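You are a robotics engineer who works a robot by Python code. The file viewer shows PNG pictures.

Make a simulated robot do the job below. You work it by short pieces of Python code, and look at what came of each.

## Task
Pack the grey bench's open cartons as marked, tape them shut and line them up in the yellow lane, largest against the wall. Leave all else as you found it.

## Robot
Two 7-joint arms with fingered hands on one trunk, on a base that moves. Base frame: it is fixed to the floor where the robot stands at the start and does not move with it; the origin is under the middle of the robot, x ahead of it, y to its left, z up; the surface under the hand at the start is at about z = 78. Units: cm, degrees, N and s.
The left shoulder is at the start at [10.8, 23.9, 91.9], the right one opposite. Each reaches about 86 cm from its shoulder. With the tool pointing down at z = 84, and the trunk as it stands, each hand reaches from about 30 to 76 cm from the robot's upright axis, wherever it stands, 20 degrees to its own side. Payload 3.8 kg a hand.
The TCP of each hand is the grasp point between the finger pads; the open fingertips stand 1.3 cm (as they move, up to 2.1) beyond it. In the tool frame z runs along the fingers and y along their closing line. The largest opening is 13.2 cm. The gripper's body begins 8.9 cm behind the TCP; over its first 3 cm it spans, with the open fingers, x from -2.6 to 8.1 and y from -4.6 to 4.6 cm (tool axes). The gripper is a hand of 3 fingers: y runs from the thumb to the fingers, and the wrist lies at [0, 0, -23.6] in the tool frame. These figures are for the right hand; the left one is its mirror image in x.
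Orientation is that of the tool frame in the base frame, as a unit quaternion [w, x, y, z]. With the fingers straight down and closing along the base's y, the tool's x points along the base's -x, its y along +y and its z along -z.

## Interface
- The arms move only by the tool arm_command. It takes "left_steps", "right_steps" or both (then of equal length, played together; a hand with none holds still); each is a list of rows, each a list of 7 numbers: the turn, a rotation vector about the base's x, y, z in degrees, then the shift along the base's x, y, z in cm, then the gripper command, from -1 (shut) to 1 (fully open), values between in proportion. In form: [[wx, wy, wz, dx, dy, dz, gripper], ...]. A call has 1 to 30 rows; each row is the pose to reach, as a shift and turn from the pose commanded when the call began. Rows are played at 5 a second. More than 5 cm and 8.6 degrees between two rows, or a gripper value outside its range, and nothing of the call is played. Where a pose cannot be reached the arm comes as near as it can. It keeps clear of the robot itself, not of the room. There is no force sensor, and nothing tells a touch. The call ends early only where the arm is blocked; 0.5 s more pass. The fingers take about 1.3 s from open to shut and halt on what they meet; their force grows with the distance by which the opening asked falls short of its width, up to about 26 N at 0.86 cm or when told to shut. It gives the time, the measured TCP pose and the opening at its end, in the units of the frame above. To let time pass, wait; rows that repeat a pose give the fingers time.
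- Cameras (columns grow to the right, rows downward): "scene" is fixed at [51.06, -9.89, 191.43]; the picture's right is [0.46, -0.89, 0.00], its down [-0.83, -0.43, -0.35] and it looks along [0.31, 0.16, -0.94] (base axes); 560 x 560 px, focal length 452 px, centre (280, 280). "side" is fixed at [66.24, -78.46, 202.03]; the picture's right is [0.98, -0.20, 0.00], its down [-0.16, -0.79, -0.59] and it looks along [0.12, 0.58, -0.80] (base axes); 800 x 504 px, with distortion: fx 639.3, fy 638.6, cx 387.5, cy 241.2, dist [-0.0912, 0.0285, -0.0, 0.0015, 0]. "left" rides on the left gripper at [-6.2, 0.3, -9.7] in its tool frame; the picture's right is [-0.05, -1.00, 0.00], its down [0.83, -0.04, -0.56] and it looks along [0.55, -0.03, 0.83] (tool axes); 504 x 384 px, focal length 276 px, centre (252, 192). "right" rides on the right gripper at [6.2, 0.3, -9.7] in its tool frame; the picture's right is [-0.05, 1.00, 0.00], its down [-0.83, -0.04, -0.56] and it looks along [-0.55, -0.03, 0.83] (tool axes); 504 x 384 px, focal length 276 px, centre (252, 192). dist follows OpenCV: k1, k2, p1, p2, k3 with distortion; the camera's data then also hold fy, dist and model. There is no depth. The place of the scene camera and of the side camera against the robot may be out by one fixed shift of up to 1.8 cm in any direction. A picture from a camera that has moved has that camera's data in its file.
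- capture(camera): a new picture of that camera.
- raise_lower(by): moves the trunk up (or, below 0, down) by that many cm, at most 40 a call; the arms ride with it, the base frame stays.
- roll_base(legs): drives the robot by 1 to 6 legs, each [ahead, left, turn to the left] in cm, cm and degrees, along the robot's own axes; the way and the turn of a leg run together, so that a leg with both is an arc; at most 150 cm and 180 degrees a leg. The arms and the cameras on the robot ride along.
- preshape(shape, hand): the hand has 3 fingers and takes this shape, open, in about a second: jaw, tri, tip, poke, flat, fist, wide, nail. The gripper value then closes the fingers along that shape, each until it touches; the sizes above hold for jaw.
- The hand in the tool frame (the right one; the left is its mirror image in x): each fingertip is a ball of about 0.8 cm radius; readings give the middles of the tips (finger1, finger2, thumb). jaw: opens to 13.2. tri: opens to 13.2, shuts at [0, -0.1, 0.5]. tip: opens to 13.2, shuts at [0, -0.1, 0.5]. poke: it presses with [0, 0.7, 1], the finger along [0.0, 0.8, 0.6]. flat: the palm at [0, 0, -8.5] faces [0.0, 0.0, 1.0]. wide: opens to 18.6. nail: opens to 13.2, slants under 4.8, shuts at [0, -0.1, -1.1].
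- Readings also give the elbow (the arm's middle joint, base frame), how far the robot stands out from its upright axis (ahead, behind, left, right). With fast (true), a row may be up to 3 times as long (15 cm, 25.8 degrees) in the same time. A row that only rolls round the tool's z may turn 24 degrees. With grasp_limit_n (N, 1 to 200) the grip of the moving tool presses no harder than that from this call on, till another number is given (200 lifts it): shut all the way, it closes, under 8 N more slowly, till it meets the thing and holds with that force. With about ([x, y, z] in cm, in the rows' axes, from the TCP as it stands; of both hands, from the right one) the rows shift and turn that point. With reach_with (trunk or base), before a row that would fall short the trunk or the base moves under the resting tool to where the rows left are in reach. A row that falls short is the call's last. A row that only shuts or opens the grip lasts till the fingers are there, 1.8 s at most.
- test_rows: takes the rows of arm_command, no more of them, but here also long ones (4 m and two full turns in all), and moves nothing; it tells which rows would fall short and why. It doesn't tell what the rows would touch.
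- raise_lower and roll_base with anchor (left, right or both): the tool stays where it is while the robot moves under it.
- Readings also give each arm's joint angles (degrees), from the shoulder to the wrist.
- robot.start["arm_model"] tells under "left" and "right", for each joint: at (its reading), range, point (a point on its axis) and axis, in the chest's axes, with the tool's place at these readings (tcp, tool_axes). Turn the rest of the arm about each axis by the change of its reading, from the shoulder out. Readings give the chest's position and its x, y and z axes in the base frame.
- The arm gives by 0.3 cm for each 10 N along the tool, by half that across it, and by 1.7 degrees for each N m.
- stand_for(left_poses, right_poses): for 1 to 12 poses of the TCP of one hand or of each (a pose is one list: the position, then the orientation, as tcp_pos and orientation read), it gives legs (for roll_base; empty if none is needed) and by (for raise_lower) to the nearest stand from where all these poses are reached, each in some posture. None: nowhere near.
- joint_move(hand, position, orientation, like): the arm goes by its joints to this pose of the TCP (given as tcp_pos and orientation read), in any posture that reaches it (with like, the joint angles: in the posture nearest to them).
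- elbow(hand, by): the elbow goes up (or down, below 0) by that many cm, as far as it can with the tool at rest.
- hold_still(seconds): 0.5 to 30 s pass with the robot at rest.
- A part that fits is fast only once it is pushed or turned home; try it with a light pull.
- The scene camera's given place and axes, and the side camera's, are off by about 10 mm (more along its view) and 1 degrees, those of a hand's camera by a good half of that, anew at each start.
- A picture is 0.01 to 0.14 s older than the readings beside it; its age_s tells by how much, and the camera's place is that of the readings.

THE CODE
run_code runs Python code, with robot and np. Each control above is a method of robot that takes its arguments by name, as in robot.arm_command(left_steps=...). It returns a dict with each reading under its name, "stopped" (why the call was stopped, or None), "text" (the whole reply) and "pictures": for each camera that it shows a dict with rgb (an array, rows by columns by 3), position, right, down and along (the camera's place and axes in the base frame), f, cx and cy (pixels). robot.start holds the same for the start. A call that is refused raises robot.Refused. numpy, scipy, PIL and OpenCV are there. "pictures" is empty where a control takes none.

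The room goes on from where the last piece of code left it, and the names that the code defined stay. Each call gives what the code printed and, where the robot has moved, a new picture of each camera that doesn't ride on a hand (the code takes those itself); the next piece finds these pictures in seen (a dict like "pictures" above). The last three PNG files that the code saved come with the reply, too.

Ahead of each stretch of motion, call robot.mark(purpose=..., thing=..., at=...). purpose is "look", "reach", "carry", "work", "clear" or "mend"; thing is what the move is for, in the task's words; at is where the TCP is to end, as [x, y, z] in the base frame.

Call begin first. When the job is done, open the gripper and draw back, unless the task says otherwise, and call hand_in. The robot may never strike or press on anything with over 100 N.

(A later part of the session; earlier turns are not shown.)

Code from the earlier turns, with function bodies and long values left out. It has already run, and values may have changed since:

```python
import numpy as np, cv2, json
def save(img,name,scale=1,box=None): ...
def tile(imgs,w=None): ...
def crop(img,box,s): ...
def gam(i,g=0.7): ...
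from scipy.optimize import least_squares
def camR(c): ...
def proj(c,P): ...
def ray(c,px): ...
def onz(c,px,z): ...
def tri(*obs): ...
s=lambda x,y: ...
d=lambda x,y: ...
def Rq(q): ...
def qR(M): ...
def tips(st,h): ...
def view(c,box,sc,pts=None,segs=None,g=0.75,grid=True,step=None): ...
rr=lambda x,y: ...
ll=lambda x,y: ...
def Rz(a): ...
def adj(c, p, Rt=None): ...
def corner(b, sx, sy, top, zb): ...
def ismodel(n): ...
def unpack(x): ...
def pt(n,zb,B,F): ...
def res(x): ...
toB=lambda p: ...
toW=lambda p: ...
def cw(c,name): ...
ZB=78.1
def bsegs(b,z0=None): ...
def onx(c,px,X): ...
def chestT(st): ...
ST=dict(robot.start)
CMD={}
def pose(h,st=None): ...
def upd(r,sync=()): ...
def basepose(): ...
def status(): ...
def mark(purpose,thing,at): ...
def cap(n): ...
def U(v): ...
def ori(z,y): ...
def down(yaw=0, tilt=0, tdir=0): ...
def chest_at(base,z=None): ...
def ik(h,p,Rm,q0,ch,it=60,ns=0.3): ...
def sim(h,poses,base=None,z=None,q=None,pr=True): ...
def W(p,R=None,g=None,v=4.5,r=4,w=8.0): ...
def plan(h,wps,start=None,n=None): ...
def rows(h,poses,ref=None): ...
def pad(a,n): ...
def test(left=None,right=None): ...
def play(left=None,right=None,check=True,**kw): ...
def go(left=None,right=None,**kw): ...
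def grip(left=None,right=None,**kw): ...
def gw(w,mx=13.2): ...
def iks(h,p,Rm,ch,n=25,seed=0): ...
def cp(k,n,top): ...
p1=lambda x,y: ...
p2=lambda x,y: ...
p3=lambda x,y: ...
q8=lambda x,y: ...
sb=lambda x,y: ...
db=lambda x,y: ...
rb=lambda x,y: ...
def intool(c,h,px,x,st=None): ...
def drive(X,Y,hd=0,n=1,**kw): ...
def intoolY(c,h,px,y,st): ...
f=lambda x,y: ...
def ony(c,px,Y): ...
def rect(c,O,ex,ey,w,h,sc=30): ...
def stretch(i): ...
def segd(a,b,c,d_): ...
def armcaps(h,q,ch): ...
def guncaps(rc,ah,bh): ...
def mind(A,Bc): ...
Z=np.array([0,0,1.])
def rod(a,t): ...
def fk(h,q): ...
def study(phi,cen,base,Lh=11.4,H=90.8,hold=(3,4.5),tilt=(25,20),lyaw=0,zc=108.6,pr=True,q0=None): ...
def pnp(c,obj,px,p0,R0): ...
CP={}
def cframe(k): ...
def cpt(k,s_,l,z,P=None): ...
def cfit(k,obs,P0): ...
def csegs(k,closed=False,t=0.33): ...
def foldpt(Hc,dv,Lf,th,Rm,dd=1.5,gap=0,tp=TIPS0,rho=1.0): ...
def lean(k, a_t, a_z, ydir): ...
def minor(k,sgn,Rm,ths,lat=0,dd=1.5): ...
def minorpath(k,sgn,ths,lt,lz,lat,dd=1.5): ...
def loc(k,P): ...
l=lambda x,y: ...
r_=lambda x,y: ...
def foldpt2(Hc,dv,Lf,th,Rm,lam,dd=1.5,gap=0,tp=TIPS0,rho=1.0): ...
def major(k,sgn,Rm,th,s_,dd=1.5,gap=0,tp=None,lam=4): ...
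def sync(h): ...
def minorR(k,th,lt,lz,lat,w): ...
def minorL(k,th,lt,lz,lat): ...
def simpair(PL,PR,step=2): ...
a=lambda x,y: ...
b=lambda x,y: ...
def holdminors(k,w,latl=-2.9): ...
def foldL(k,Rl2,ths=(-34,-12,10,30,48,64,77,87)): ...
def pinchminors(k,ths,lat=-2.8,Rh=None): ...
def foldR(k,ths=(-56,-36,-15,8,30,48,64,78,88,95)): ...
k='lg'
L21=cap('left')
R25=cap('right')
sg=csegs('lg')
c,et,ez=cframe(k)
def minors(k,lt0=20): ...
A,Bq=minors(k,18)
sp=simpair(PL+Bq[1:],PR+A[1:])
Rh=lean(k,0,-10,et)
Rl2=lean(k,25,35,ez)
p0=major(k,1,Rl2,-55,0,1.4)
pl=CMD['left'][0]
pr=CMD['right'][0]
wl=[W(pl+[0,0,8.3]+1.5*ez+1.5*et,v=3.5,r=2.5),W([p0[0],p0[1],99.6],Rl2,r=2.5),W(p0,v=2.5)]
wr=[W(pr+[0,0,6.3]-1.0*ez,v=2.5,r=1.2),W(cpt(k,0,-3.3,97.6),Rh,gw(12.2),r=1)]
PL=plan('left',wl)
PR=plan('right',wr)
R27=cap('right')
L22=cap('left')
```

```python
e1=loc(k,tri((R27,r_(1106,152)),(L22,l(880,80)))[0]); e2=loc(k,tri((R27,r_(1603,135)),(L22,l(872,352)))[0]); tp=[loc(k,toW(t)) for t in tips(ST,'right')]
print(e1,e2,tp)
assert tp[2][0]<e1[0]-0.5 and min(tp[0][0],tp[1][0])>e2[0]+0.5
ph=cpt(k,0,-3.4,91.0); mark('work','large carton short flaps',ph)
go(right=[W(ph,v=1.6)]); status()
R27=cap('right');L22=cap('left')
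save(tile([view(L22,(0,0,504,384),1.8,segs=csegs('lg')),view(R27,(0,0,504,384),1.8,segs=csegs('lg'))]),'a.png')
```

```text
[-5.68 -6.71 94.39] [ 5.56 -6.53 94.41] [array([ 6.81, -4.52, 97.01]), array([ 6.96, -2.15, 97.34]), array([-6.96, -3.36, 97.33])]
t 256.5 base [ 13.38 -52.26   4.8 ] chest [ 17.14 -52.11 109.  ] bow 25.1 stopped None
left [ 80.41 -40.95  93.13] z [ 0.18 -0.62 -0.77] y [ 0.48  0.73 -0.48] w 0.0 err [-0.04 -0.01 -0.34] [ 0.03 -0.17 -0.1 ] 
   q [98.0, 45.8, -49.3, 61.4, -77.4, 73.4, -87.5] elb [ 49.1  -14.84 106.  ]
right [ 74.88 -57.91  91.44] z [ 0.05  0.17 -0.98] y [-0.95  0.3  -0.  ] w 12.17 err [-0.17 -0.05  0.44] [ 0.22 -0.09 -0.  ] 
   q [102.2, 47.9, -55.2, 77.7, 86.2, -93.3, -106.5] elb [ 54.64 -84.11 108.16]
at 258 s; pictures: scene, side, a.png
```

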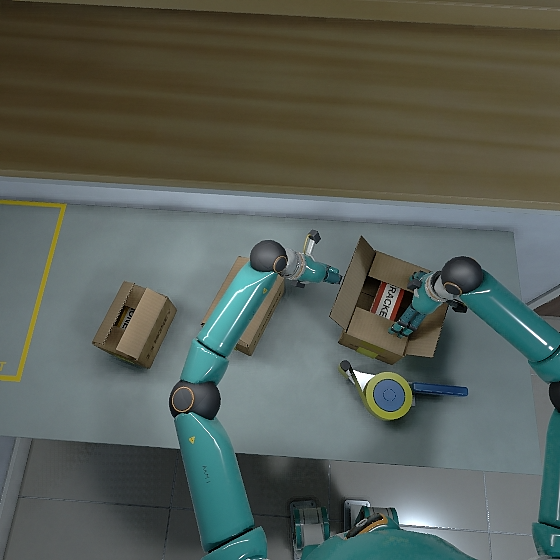

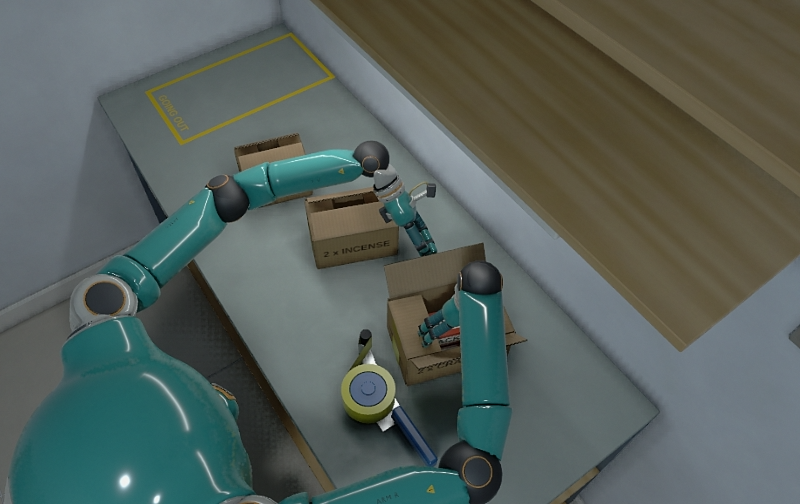

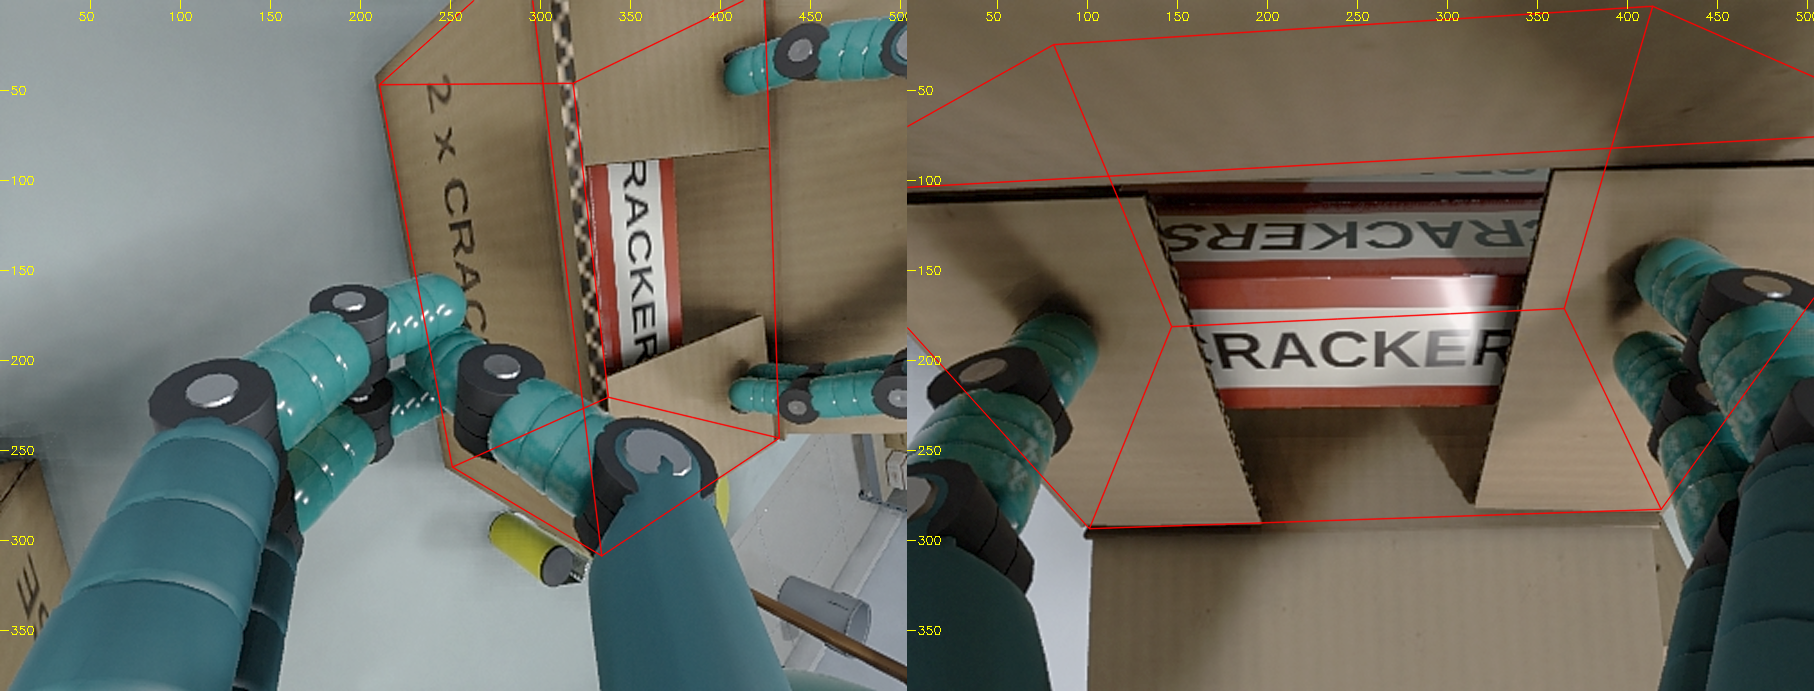

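```python
import inspect
status()
cs=cap('scene'); cd=cap('side')
save(cs['rgb'],'a.png'); save(cd['rgb'],'b.png')
```

```text
t 256.5 base [ 13.38 -52.26   4.8 ] chest [ 17.14 -52.11 109.  ] bow 25.1 stopped None
left [ 80.41 -40.95  93.13] z [ 0.18 -0.62 -0.77] y [ 0.48  0.73 -0.48] w 0.0 err [-0.04 -0.01 -0.34] [ 0.03 -0.17 -0.1 ] 
   q [98.0, 45.8, -49.3, 61.4, -77.4, 73.4, -87.5] elb [ 49.1  -14.84 106.  ]
right [ 74.88 -57.91  91.44] z [ 0.05  0.17 -0.98] y [-0.95  0.3  -0.  ] w 12.17 err [-0.17 -0.05  0.44] [ 0.22 -0.09 -0.  ] 
   q [102.2, 47.9, -55.2, 77.7, 86.2, -93.3, -106.5] elb [ 54.64 -84.11 108.16]
at 260 s; pictures: a.png, b.png
```

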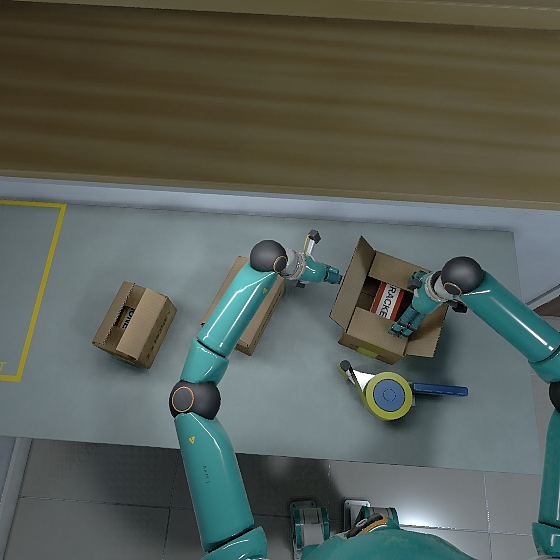

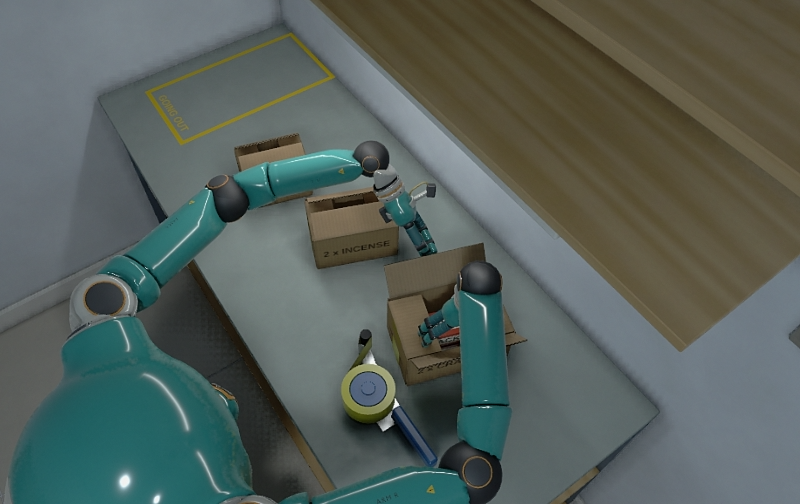

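```python
k='lg'
F_=foldL(k,Rl2,(-34,-12,10,30,48,64,77,86,92))
print([np.round(f[0],1) for f in F_])
mark('work','left long flap of the large carton',F_[-1][0])
play(left=F_)
status()
cs=cap('scene'); cd=cap('side'); cl=cap('left'); cr=cap('right')
save(tile([view(cs,(310,210,470,380),4),view(cd,(370,220,540,390),4)]),'a.png')
save(tile([view(cl,(0,0,504,384),1.5),view(cr,(0,0,504,384),1.5)]),'b.png')
```

```text
[array([ 79.9, -42.7,  95.3]), array([ 79.1, -45.1,  96.3]), array([ 78.3, -47.5,  96.5]), array([ 77.8, -49.3,  96.2]), array([ 77.4, -50.6,  95.5]), array([ 77.1, -51.5,  94.4]), array([ 76.9, -51.9,  93.4]), array([ 76.9, -52.1,  92.7]), array([ 76.9, -52.1,  92.2])]
t 263.7 base [ 13.38 -52.26   4.8 ] chest [ 17.12 -52.11 109.  ] bow 25.1 stopped None
left [ 76.83 -52.14  92.45] z [ 0.18 -0.62 -0.76] y [ 0.48  0.73 -0.48] w 0.0 err [-0.05 -0.02  0.24] [-0.01 -0.27 -0.07] 
   q [99.5, 39.3, -53.7, 72.1, -84.5, 66.1, -70.8] elb [ 50.34 -18.53 105.27]
right [ 74.93 -57.87  91.41] z [ 0.05  0.17 -0.98] y [-0.95  0.3  -0.  ] w 12.13 err [-0.12 -0.    0.41] [ 0.22 -0.09 -0.  ] 
   q [102.2, 47.8, -55.2, 77.6, 86.2, -93.3, -106.6] elb [ 54.64 -84.11 108.16]
at 266 s; pictures: scene, side, a.png, b.png
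```

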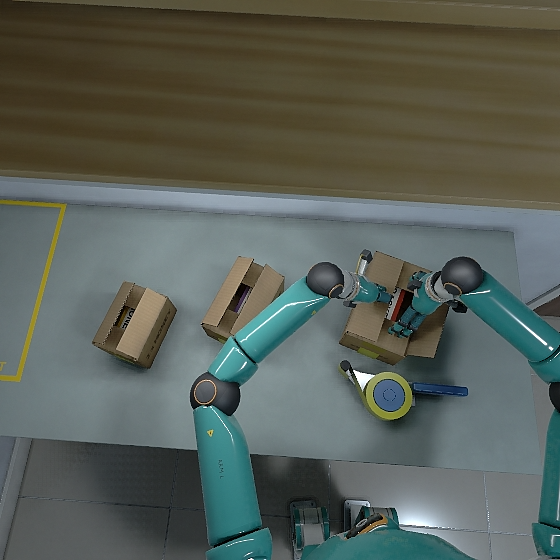

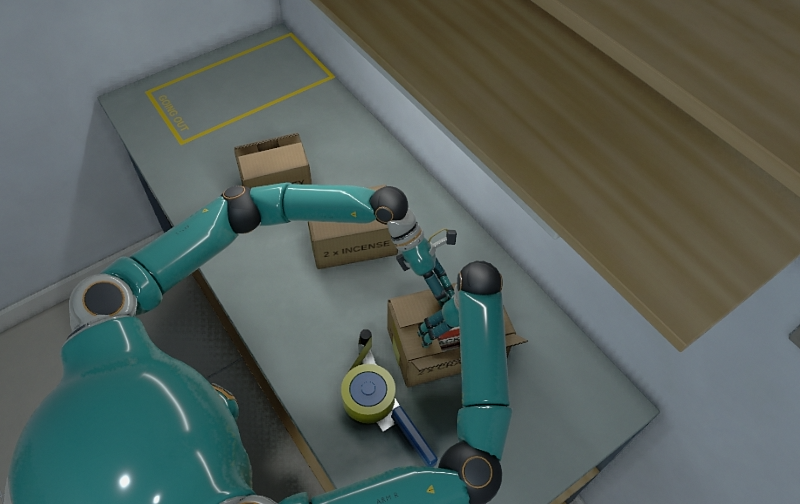

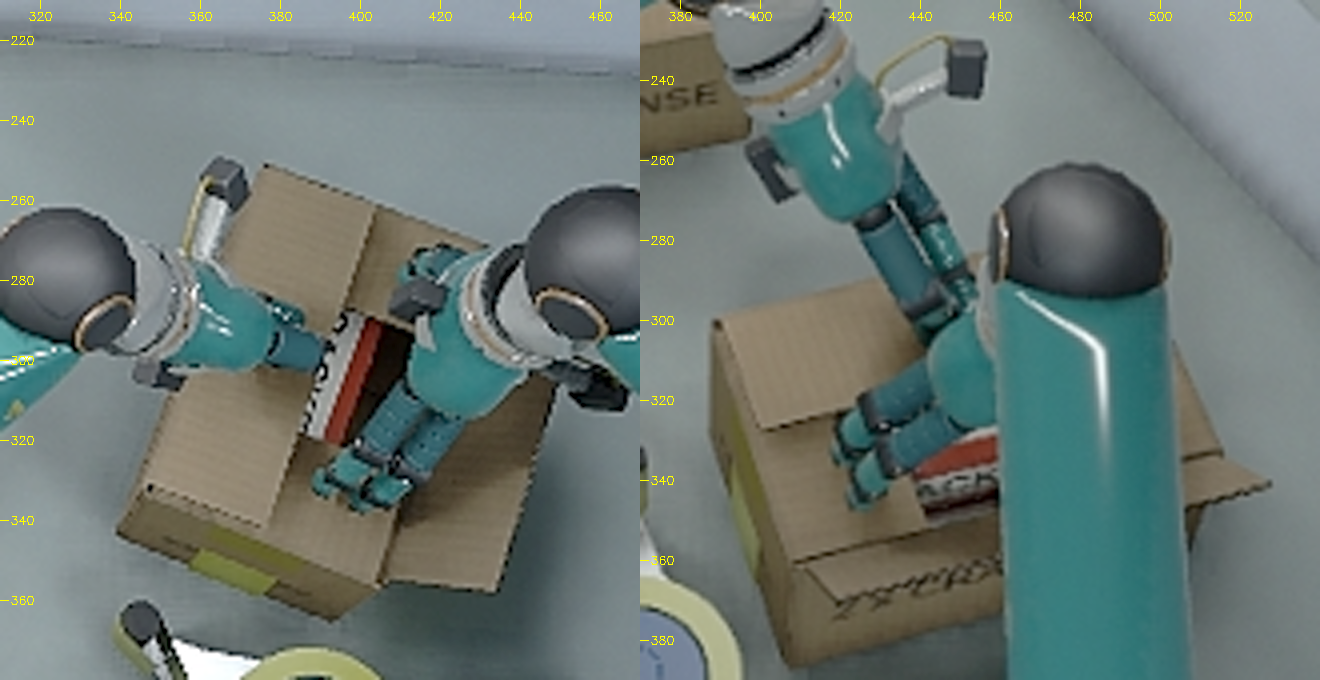

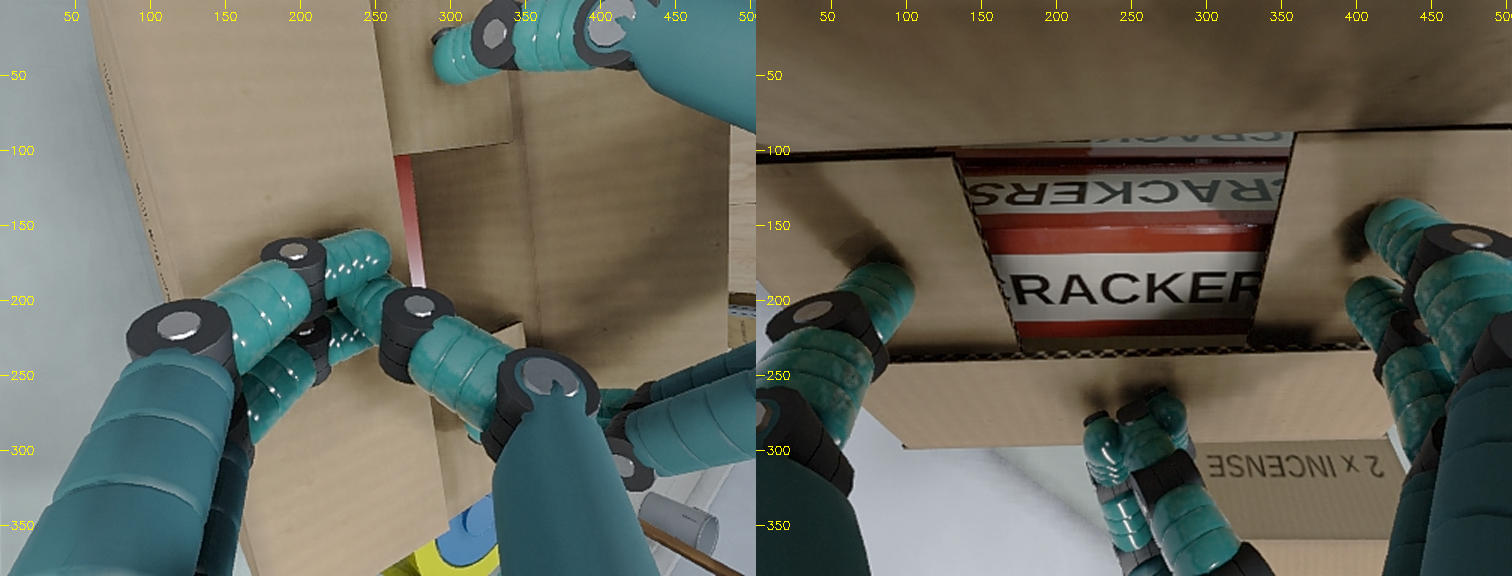

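```python
A=foldR(k)
mark('work','right long flap of the large carton',A[-1][0])
play(right=A,left=plan('left',[W(CMD['left'][0]-[0,0,0.4],v=0.3)]))
status()
cs=cap('scene'); cd=cap('side'); cl=cap('left'); cr=cap('right')
save(tile([view(cs,(310,210,470,380),4),view(cd,(370,220,540,390),4)]),'a.png')
save(tile([view(cl,(0,0,504,384),1.5),view(cr,(0,0,504,384),1.5)]),'b.png')
```

```text
t 271.5 base [ 13.38 -52.26   4.8 ] chest [ 17.05 -51.93 108.8 ] bow 25.2 stopped None
left [ 76.87 -52.27  92.14] z [ 0.18 -0.62 -0.76] y [ 0.48  0.73 -0.49] w 0.0 err [-0.01 -0.15  0.33] [-0.11 -0.22 -0.09] 
   q [99.4, 39.3, -53.8, 72.4, -84.7, 65.8, -70.7] elb [ 50.18 -18.3  104.92]
right [ 77.   -56.79  92.11] z [ 0.1   0.3  -0.95] y [-0.95  0.3  -0.  ] w 2.09 err [-0.12 -0.16  0.23] [ 0.05 -0.1  -0.05] 
   q [100.7, 47.8, -51.6, 75.3, 86.7, -88.2, -110.1] elb [ 54.68 -84.57 107.21]
at 274 s; pictures: scene, side, a.png, b.png
```

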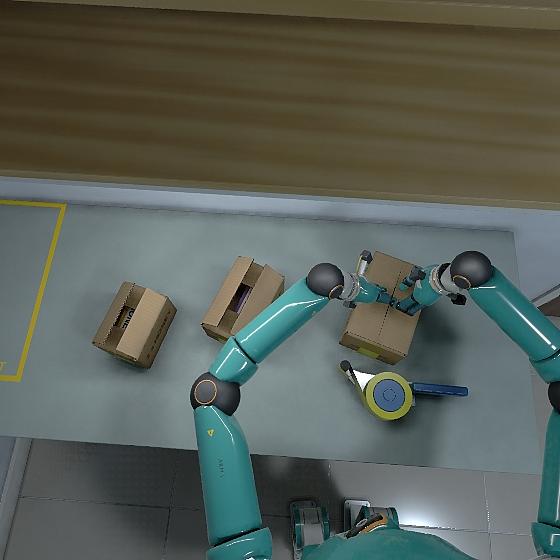

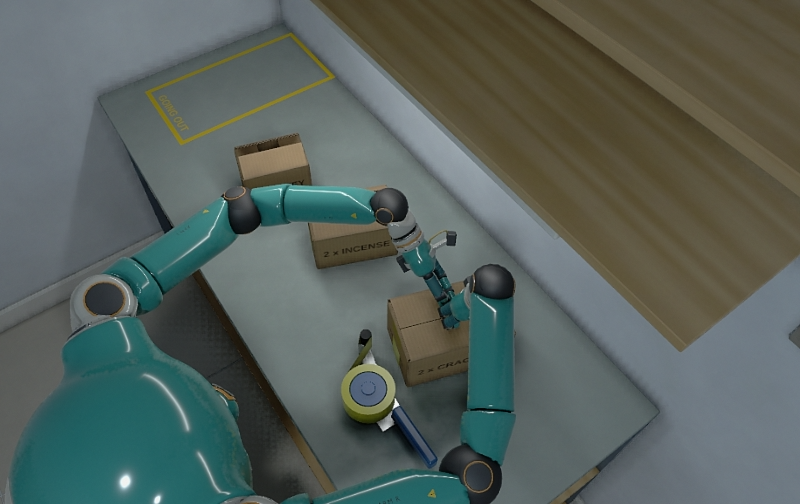

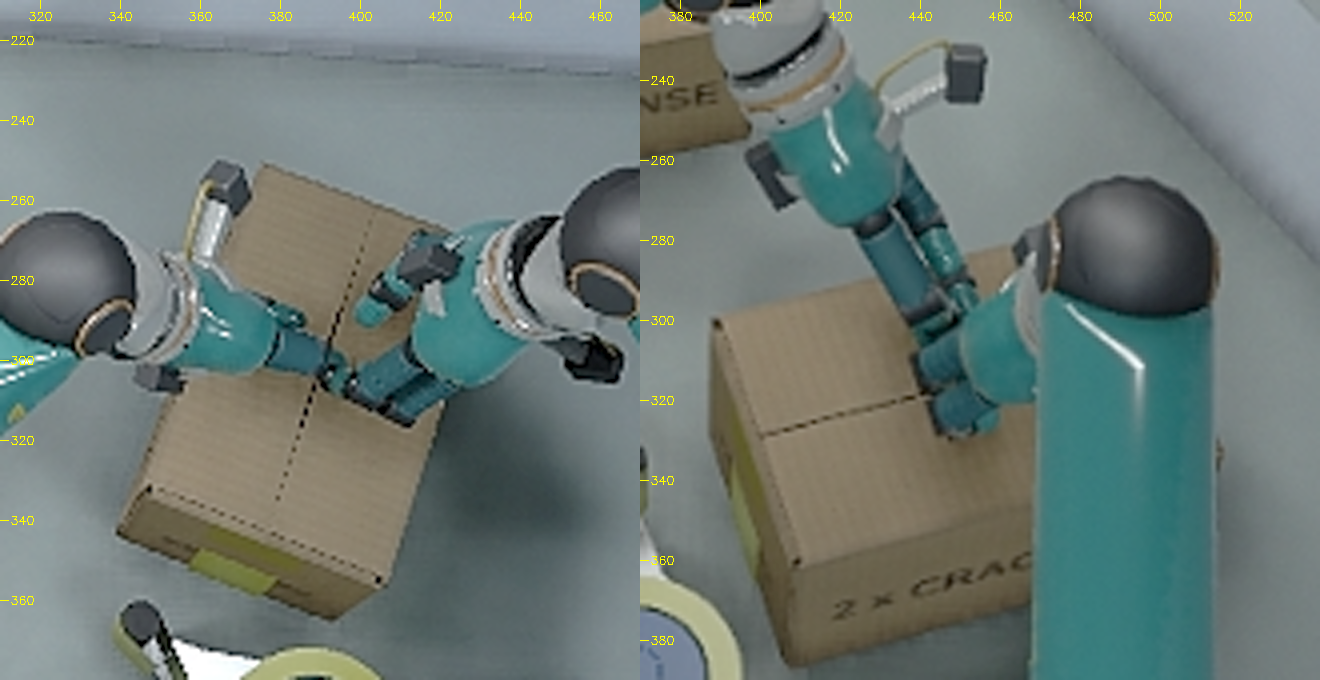

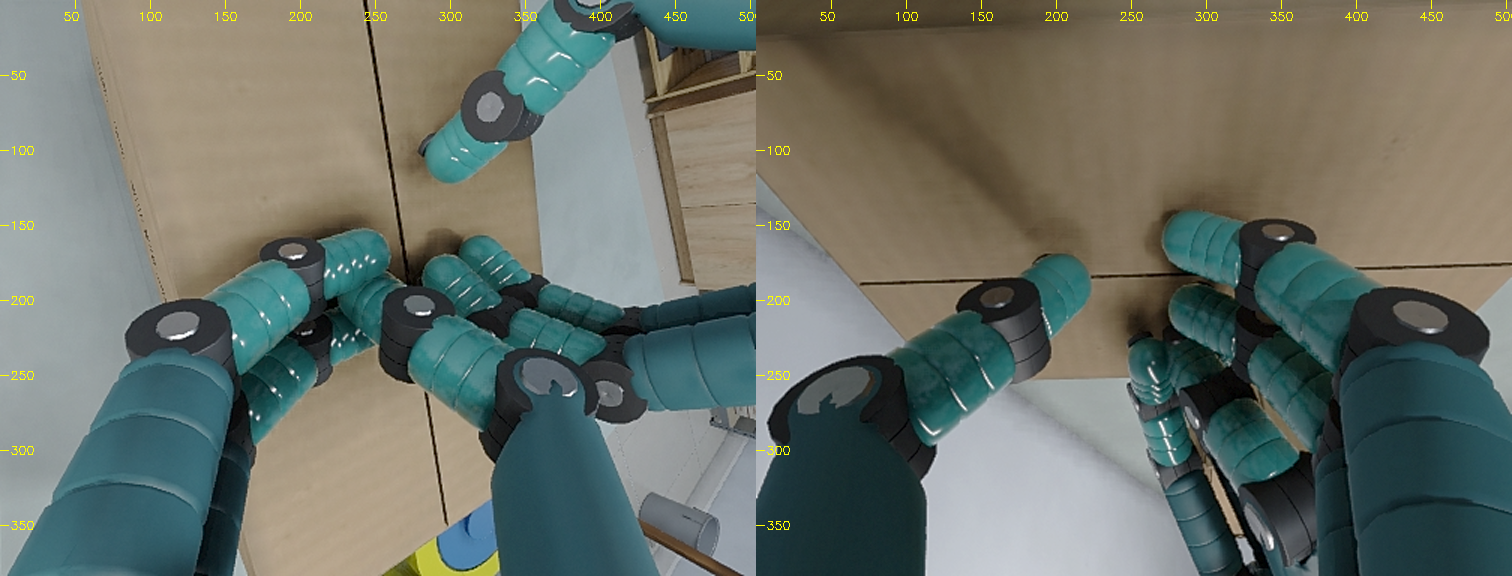

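```python
obs=[(cs,(-1,1,1),(376.0,250.9)),(cs,(1,1,1),(346.8,331.7)),(cs,(1,-1,1),(406.5,355.0)),(cs,(1,1,0),(339,343.1)),(cs,(1,-1,0),(393.3,365.3)),
(cd,(1,1,1),(387.9,300.0)),(cd,(1,-1,1),(408.8,361.3)),(cd,(1,-1,0),(407,386.5))]
def r_fit(P):
    return np.concatenate([(proj(c,cpt('lg',s[0]*P[3]/2,s[1]*P[4]/2,ZB+s[2]*P[5],P[:3]))[0]-np.array(px)) for c,s,px in obs])
so=least_squares(r_fit,[76.1,-54.6,-17.7,22.2,14.66,12.55]); print(so.x,so.fun)
def boxsegs(k,L_,W_,H_,P=None):
    c=[cpt(k,a*L_/2,b*W_/2,ZB+h*H_,P) for h in(0,1) for a,b in((1,1),(1,-1),(-1,-1),(-1,1))]
    return [(c[i],c[(i+1)%4]) for i in range(4)]+[(c[4+i],c[4+(i+1)%4]) for i in range(4)]+[(c[i],c[i+4]) for i in range(4)]+[((c[4]+c[5])/2,(c[6]+c[7])/2)]
sg=boxsegs('lg',*so.x[3:],so.x[:3])
save(tile([view(cl,(0,0,504,384),1.5,segs=sg),view(cr,(0,0,504,384),1.5,segs=sg)]),'b.png')
save(tile([view(cs,(325,345,485,435),6),]),'a.png')
save(tile([view(cd,(325,315,455,475),6),]),'c.png')
```

```text
[ 76.15 -54.34 -18.49  21.97  14.28  12.21] [ 0.06  0.02 -0.61  0.29 -0.33  0.6   0.56  0.53  0.07 -0.25  0.49 -0.42  0.35 -0.18  0.1   0.16]
at 274 s; pictures: b.png, a.png, c.png
```

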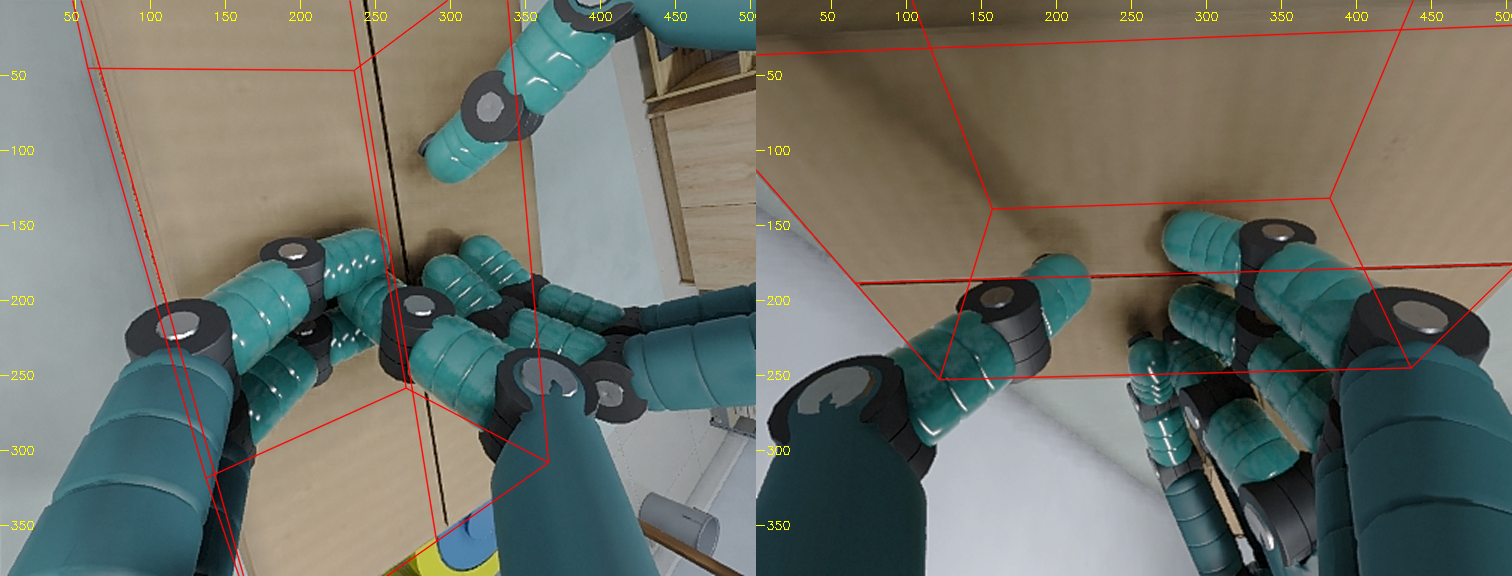

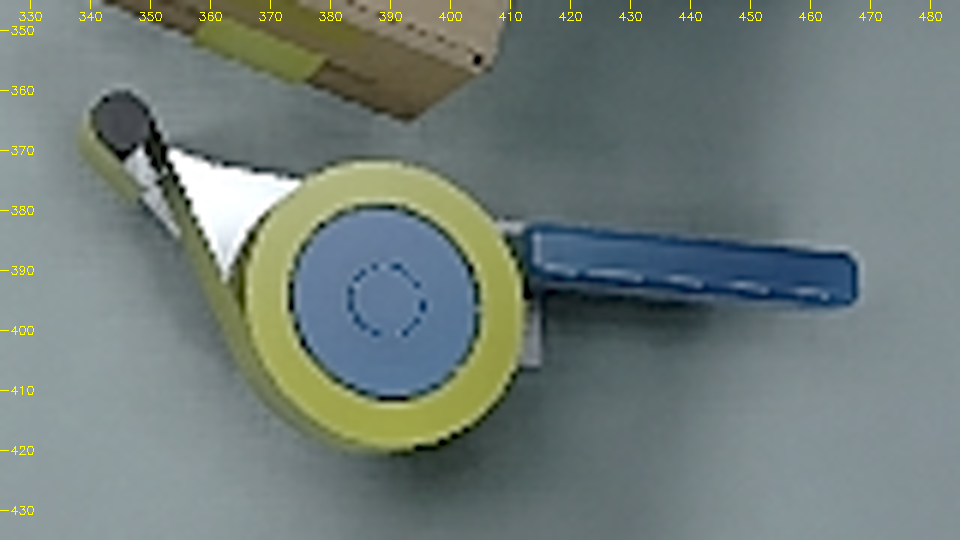

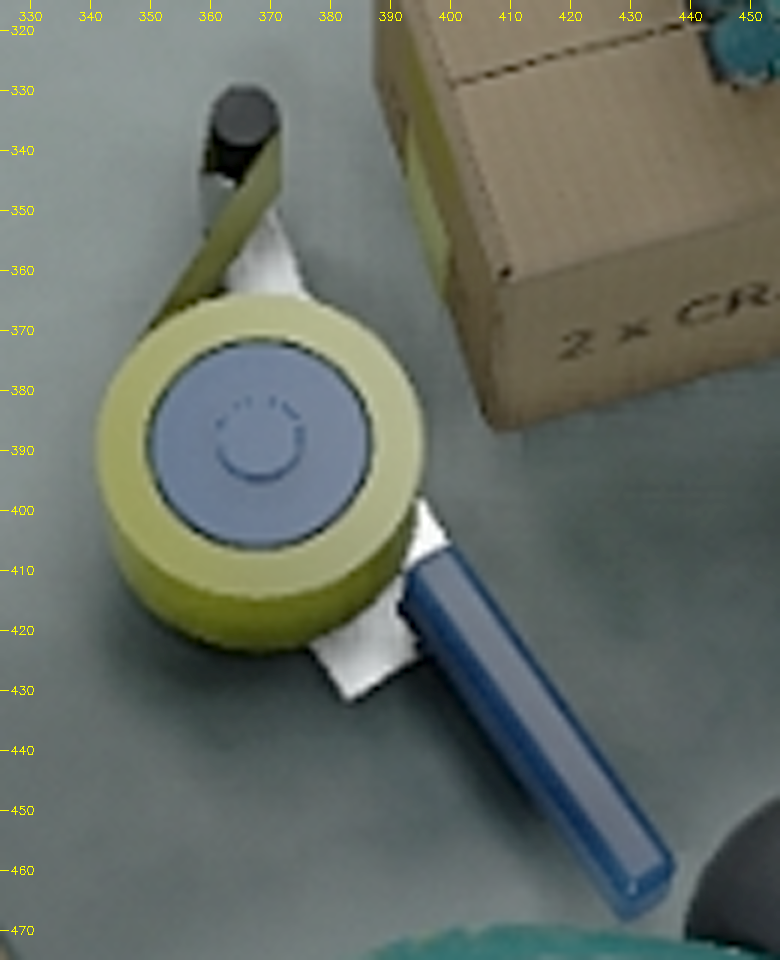

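```python
CP['lg']=np.array([76.15,-54.45,-18.4])
def Rtool(beta):
    b=np.radians(beta); return np.array([[np.cos(b),0,-np.sin(b)],[0,1,0],[np.sin(b),0,np.cos(b)]])
def gunR(k,al):
    c,et,ez=cframe(k); a=np.radians(al)
    return np.stack([np.cos(a)*et+np.sin(a)*Z,-np.sin(a)*et+np.cos(a)*Z,ez],1)
def g2t(rc,Rg,T=None):
    tp,tR=T or GT
    return rc+Rg@tp, Rg@tR
print([ (j['range']) for j in robot.start['arm_model']['right']['joints']] if 'joints' in robot.start['arm_model']['right'] else robot.start['arm_model']['right'])
Lh=11.1;H=90.6
for zc in(109,116):
  for beta in (0,15,25,35):
    GT=(np.array([18.8,3.3,0]),Rtool(beta)); ch=chest_at(basepose(),zc); q=np.array([100,60,-60,70,110,-50,0.])
    print('zc',zc,'beta',beta)
    for s_,z,al in [(-Lh-1.2,H-5.5,88),(-Lh-1.2,H+1.2,85),(0,H+1.2,70),(Lh+1.2,H+1.2,35),(Lh+1.2,H-7.5,25),(Lh+1.2,H-7.5,55)]:
        rc=cpt('lg',s_,0,z); Rg=gunR('lg',al); p,Rm=g2t(rc,Rg); q[3]=max(q[3],30); q,e,elb=ik('right',p,Rm,q,ch,it=60)
        M,pc=ch; torso=[('torso',pc+M@[0,-5,-3],pc+M@[0,5,-3],15),('belly',pc+M@[0,-3,-15],pc+M@[0,3,-15],14)]
        print('  ',np.round(p),'err %.1f'%e,np.round(q).astype(int),np.round(elb),*mind(torso,armcaps('right',q,ch)[1:]+guncaps(rc,Rg[:,0],Rg[:,1])))
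```

```text
{'at': [143.73, 43.14, -56.12, 92.47, 113.25, -115.17, 0.18], 'range': [[-66.0, 170.0], [-23.0, 147.0], [-147.0, 147.0], [2.0, 144.0], [-164.0, 164.0], [-115.0, 115.0], [-172.0, 172.0]], 'point': [[2.0, -17.39, 0.0], [3.21, -23.2, 3.52], [8.35, -25.17, 11.47], [19.66, -27.12, 31.12], [18.76, -18.99, 36.82], [13.55, -0.67, 43.68], [16.85, -0.67, 39.27]], 'axis': [[0.0, -0.9553, 0.2955], [0.8062, -0.1748, -0.5652], [0.532, -0.2038, 0.8219], [-0.8137, -0.3918, 0.4295], [-0.2571, 0.9052, 0.3385], [0.8003, 0.0031, 0.5996], [0.5996, -0.0002, -0.8003]], 'slides': [False, False, False, False, False, False, False], 'tcp': [27.73, -0.67, 24.76], 'tool_axes': [[-0.8003, 0.0001, -0.5996], [0.0002, 1.0, -0.0001], [0.5996, -0.0002, -0.8003]]}
zc 109 beta 0
   [ 90. -59. 104.] err 0.0 [ 85  39 -13  43 122 -65  13] [ 53. -84.  99.] 26.6 torso fore
   [ 89. -59. 111.] err 0.0 [ 88  39  -5  50 111 -66  22] [ 54. -84. 101.] 26.6 torso fore
   [ 73. -53. 111.] err 0.0 [ 65  45  -6 105  97 -48  42] [ 47. -90.  92.] 27.4 torso fore
   [ 52. -46. 105.] err 2.2 [ 43   2   0 144  59 -78  18] [ 34. -73.  78.] 11.1 torso cam
   [ 50. -46.  94.] err 0.0 [ 19   9 -13 142  60 -58 -11] [ 21. -79.  76.] 8.7 torso cam
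   [ 57. -48. 100.] err 0.0 [ 37  12  -1 137  66 -65  30] [ 32. -79.  77.] 15.0 torso fore
zc 109 beta 15
   [ 90. -59. 104.] err 0.0 [ 93  46 -29  45 120 -64  23] [ 54. -85. 104.] 27.6 torso fore
   [ 89. -59. 111.] err 0.0 [ 96  47 -22  50 111 -67  31] [ 54. -85. 106.] 27.7 torso fore
   [ 73. -53. 111.] err 0.0 [ 76  62 -22 108  93 -45  61] [ 48. -95. 102.] 28.7 torso fore
   [ 52. -46. 105.] err 7.4 [  51  -15    3  144   39 -101   17] [ 34. -63.  81.] 7.7 torso fore
   [ 50. -46.  94.] err 3.3 [  7 -23 -13 144  40 -73 -28] [ 13. -63.  79.] -1.7 belly fore
   [ 57. -48. 100.] err 0.0 [ 45  10  -3 144  46 -83  47] [ 36. -76.  79.] 11.8 torso fore
zc 109 beta 25
   [ 90. -59. 104.] err 0.0 [100  48 -39  43 118 -67  29] [ 55. -85. 108.] 27.7 torso fore
   [ 89. -59. 111.] err 0.0 [103  49 -33  47 110 -70  35] [ 55. -85. 110.] 27.9 torso fore
   [ 73. -53. 111.] err 0.0 [ 88  68 -33 109  91 -48  70] [ 49. -96. 107.] 28.8 torso fore
   [ 52. -46. 105.] err 7.9 [  61  -23   -5  144    9 -112   18] [ 36. -57.  85.] 4.4 torso fore
   [ 50. -46.  94.] err 5.0 [ -1 -23 -27 144  22 -60 -24] [  9. -63.  81.] -4.5 belly fore
   [ 57. -48. 100.] err 1.5 [  52   -5    0  144   32 -104   42] [ 37. -67.  80.] 9.5 torso fore
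zc 109 beta 35
   [ 90. -59. 104.] err 0.0 [107  47 -48  38 115 -71  32] [ 55. -83. 111.] 27.3 torso fore
   [ 89. -59. 111.] err 0.0 [112  49 -43  41 108 -75  37] [ 55. -83. 114.] 27.5 torso fore
   [ 73. -53. 111.] err 0.0 [100  70 -44 108  90 -55  77] [ 49. -95. 112.] 28.8 torso fore
   [ 52. -46. 105.] err 7.2 [  81   13  -30  144   19 -115   70] [ 51. -70.  92.] 5.0 torso fore
   [ 50. -46.  94.] err 4.9 [ -6 -23 -45 144 -10 -52 -10] [  7. -63.  82.] -8.1 belly fore
   [ 57. -48. 100.] err 2.3 [  59  -12   -3  144   16 -115   41] [ 38. -63.  83.] 7.5 torso fore
zc 116 beta 0
   [ 90. -59. 104.] err 0.0 [ 90  31 -10  11 122 -75  -9] [ 54. -79. 110.] 24.7 torso fore
   [ 89. -59. 111.] err 0.0 [ 82  33  -2  39 111 -69   9] [ 52. -82. 107.] 25.4 torso fore
   [ 73. -53. 111.] err 0.0 [ 54  35  -4 100  97 -51  29] [ 43. -88.  95.] 25.9 torso fore
   [ 52. -46. 105.] err 0.0 [ 30  30 -19 141  57 -42  24] [ 31. -89.  87.] 11.1 torso cam
   [ 50. -46.  94.] err 0.0 [ 22  38 -35 131  65 -19  -7] [ 27. -93.  88.] 13.0 torso cam
   [ 57. -48. 100.] err 0.0 [ 30  35 -20 128  77 -33  23] [ 31. -91.  89.] 18.2 torso cam
zc 116 beta 15
   [ 90. -59. 104.] err 0.0 [ 87  38 -26  30 120 -67  10] [ 53. -82. 110.] 25.9 torso fore
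   [ 89. -59. 111.] err 0.0 [ 87  41 -19  43 110 -67  21] [ 53. -84. 110.] 26.6 torso fore
   [ 73. -53. 111.] err 0.0 [ 63  54 -22 106  90 -43  52] [ 45. -94. 104.] 28.2 torso fore
   [ 52. -46. 105.] err 2.9 [ 23 -23  -4 144  36 -88  -4] [ 22. -62.  86.] 1.6 belly fore
   [ 50. -46.  94.] err 0.0 [  3   2 -21 138  42 -50 -15] [ 12. -76.  84.] 5.4 belly fore
   [ 57. -48. 100.] err 0.0 [ 28   7  -6 137  48 -71  32] [ 28. -78.  84.] 13.0 torso fore
zc 116 beta 25
   [ 90. -59. 104.] err 0.0 [ 92  40 -37  31 118 -67  17] [ 53. -82. 112.] 26.2 torso fore
   [ 89. -59. 111.] err 0.0 [ 93  44 -31  43 109 -68  27] [ 53. -84. 114.] 27.0 torso fore
   [ 73. -53. 111.] err 0.0 [ 74  63 -34 108  86 -44  65] [ 47. -96. 110.] 28.4 torso fore
   [ 52. -46. 105.] err 4.7 [ 24 -23 -14 144  17 -86   3] [ 22. -62.  86.] 1.0 belly fore
   [ 50. -46.  94.] err 0.0 [  0  -1 -29 142  19 -49  -4] [ 11. -75.  84.] 2.1 belly fore
   [ 57. -48. 100.] err 0.0 [ 33   6 -10 141  34 -82  42] [ 30. -76.  84.] 10.8 torso fore
zc 116 beta 35
   [ 90. -59. 104.] err 0.0 [ 99  40 -46  28 115 -69  22] [ 54. -80. 115.] 25.9 torso fore
   [ 89. -59. 111.] err 0.0 [100  44 -41  39 108 -71  31] [ 54. -83. 117.] 26.8 torso fore
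   [ 73. -53. 111.] err 0.0 [ 86  66 -45 108  84 -49  75] [ 48. -95. 115.] 28.3 torso fore
   [ 52. -46. 105.] err 5.1 [ 27 -23 -29 144 -10 -91  14] [ 23. -61.  87.] -0.1 belly fore
   [ 50. -46.  94.] err 0.0 [ -2  -4 -38 143  -5 -51   8] [  9. -73.  85.] -1.1 belly fore
   [ 57. -48. 100.] err 0.0 [ 39   6 -16 142  23 -94  51] [ 34. -75.  85.] 9.0 torso fore
at 274 s; pictures: none, as the robot has not moved
```

```python
k='lg'; c,et,ez=cframe(k); ya=CP[k][2]
q=ST['left_joint angles']
for yw in (0,45,90,135,180):
    Rm=lean(k,15,5,Rz(yw)@ez); q=sim('left',[(cpt(k,7,0,97),Rm)],q=q)
print('zc116'); 
q=sim('left',[(cpt(k,7.5,0,91.8),lean(k,15,0,-ez))],base=basepose(),z=116,q=q)
q=sim('left',[(cpt(k,3,5,91.8),lean(k,20,35,et))],base=basepose(),z=116,q=q)
sim('right',[([58,-63.8,90],down(90)),([58,-63.8,80.6],down(90))])
sim('right',[([58,-63.8,90],down(90)),([58,-63.8,80.6],down(90))],base=basepose(),z=116)
print(down(90))
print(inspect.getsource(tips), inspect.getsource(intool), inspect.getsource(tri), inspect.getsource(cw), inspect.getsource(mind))
```

```text
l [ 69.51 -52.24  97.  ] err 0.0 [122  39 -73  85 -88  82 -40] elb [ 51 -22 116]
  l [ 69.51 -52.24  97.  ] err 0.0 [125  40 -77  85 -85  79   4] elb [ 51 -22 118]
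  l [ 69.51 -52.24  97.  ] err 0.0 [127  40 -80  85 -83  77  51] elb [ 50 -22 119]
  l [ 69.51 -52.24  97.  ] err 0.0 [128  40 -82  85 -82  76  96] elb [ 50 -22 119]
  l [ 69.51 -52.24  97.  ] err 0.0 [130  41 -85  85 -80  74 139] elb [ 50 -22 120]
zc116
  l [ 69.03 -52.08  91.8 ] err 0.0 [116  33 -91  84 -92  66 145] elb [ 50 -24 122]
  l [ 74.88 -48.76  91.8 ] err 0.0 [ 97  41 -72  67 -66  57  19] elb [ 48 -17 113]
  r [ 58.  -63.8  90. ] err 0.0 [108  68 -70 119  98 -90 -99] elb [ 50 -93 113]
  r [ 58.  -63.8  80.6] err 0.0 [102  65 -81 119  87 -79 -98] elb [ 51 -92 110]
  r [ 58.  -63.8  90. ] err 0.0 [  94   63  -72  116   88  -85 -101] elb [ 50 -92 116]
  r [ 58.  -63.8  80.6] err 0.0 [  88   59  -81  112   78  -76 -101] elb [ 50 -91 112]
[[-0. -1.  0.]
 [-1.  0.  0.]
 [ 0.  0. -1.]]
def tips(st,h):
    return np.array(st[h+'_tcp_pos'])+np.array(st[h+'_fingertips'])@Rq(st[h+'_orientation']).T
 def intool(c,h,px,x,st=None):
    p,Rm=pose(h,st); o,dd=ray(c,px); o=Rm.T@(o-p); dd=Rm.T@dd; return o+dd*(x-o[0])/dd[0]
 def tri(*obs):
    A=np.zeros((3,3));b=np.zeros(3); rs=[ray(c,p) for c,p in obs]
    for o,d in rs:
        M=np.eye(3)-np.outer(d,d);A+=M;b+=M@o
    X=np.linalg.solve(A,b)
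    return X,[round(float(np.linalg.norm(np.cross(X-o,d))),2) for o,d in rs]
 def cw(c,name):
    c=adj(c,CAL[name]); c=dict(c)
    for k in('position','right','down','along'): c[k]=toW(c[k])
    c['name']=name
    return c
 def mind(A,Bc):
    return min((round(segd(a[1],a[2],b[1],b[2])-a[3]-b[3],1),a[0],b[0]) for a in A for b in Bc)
at 274 s; pictures: none, as the robot has not moved
```

```python
mark('clear','flaps of the large carton',CMD['right'][0]+[0,0,7])
r=robot.raise_lower(by=7); upd(r,('left','right')); status()
mark('reach','tape gun',[58,-64.0,89])
Rlw=lean(k,12,12,Rz(45)@ez)
PL=plan('left',[W(cpt(k,4,8,101),Rlw,gw(3))])
PR=plan('right',[W([62,-64,98],down(88),gw(5)),W([58,-64.0,89],down(90),gw(6))])
print(simpair(PL,PR))
n=max(len(PL),len(PR))
go(left=[W(cpt(k,4,8,101),Rlw,gw(3))],right=[W([62,-64,98],down(88),gw(5)),W([58,-64.0,89],down(90),gw(6))])
status()
cs=cap('scene'); cd=cap('side'); cl=cap('left'); cr=cap('right')
save(view(cl,(0,0,504,384),2.5),'a.png');save(view(cr,(0,0,504,384),2.5),'b.png')
```

```text
t 276.2 base [ 13.38 -52.26   4.8 ] chest [ 13.9  -52.29 116.18] bow 13.5 stopped None
left [ 76.94 -52.22  98.42] z [ 0.17 -0.62 -0.76] y [ 0.47  0.73 -0.49] w 0.0 err [0. 0. 0.] [0. 0. 0.] 
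   q [90.7, 31.1, -56.0, 58.1, -80.2, 65.4, -80.7] elb [ 48.07 -21.46 113.24]
right [ 76.99 -56.73  98.5 ] z [ 0.09  0.29 -0.95] y [-0.95  0.3  -0.  ] w 2.01 err [0. 0. 0.] [0. 0. 0.] 
   q [86.3, 34.4, -39.1, 62.1, 74.4, -93.9, -119.3] elb [ 51.72 -80.44 112.28]
[(3.2, 0.0, 0.0), (8.8, 0.0, 0.0), (14.1, 0.0, 0.0), (17.5, 0.0, 0.0), (17.8, 0.0, 0.0)]
t 279.3 base [ 13.38 -52.26   4.8 ] chest [ 13.83 -52.14 116.39] bow 13.4 stopped None
left [ 74.84 -45.39 101.17] z [ 0.13 -0.26 -0.96] y [-0.43  0.85 -0.29] w 2.89 err [-0.04  0.2   0.17] [ 0.09 -0.02  0.24] 
   q [102.5, 34.2, -66.6, 59.2, -84.6, 82.2, -21.0] elb [ 47.92 -21.91 120.12]
right [ 58.1  -64.2   89.27] z [-0. -0. -1.] y [-1. -0.  0.] w 5.87 err [ 0.1  -0.2   0.27] [-0.13  0.19  0.01] 
   q [75.1, 54.1, -57.1, 110.7, 80.0, -95.8, -105.6] elb [ 47.14 -91.78 110.55]
at 279 s; pictures: scene, side, a.png, b.png
```

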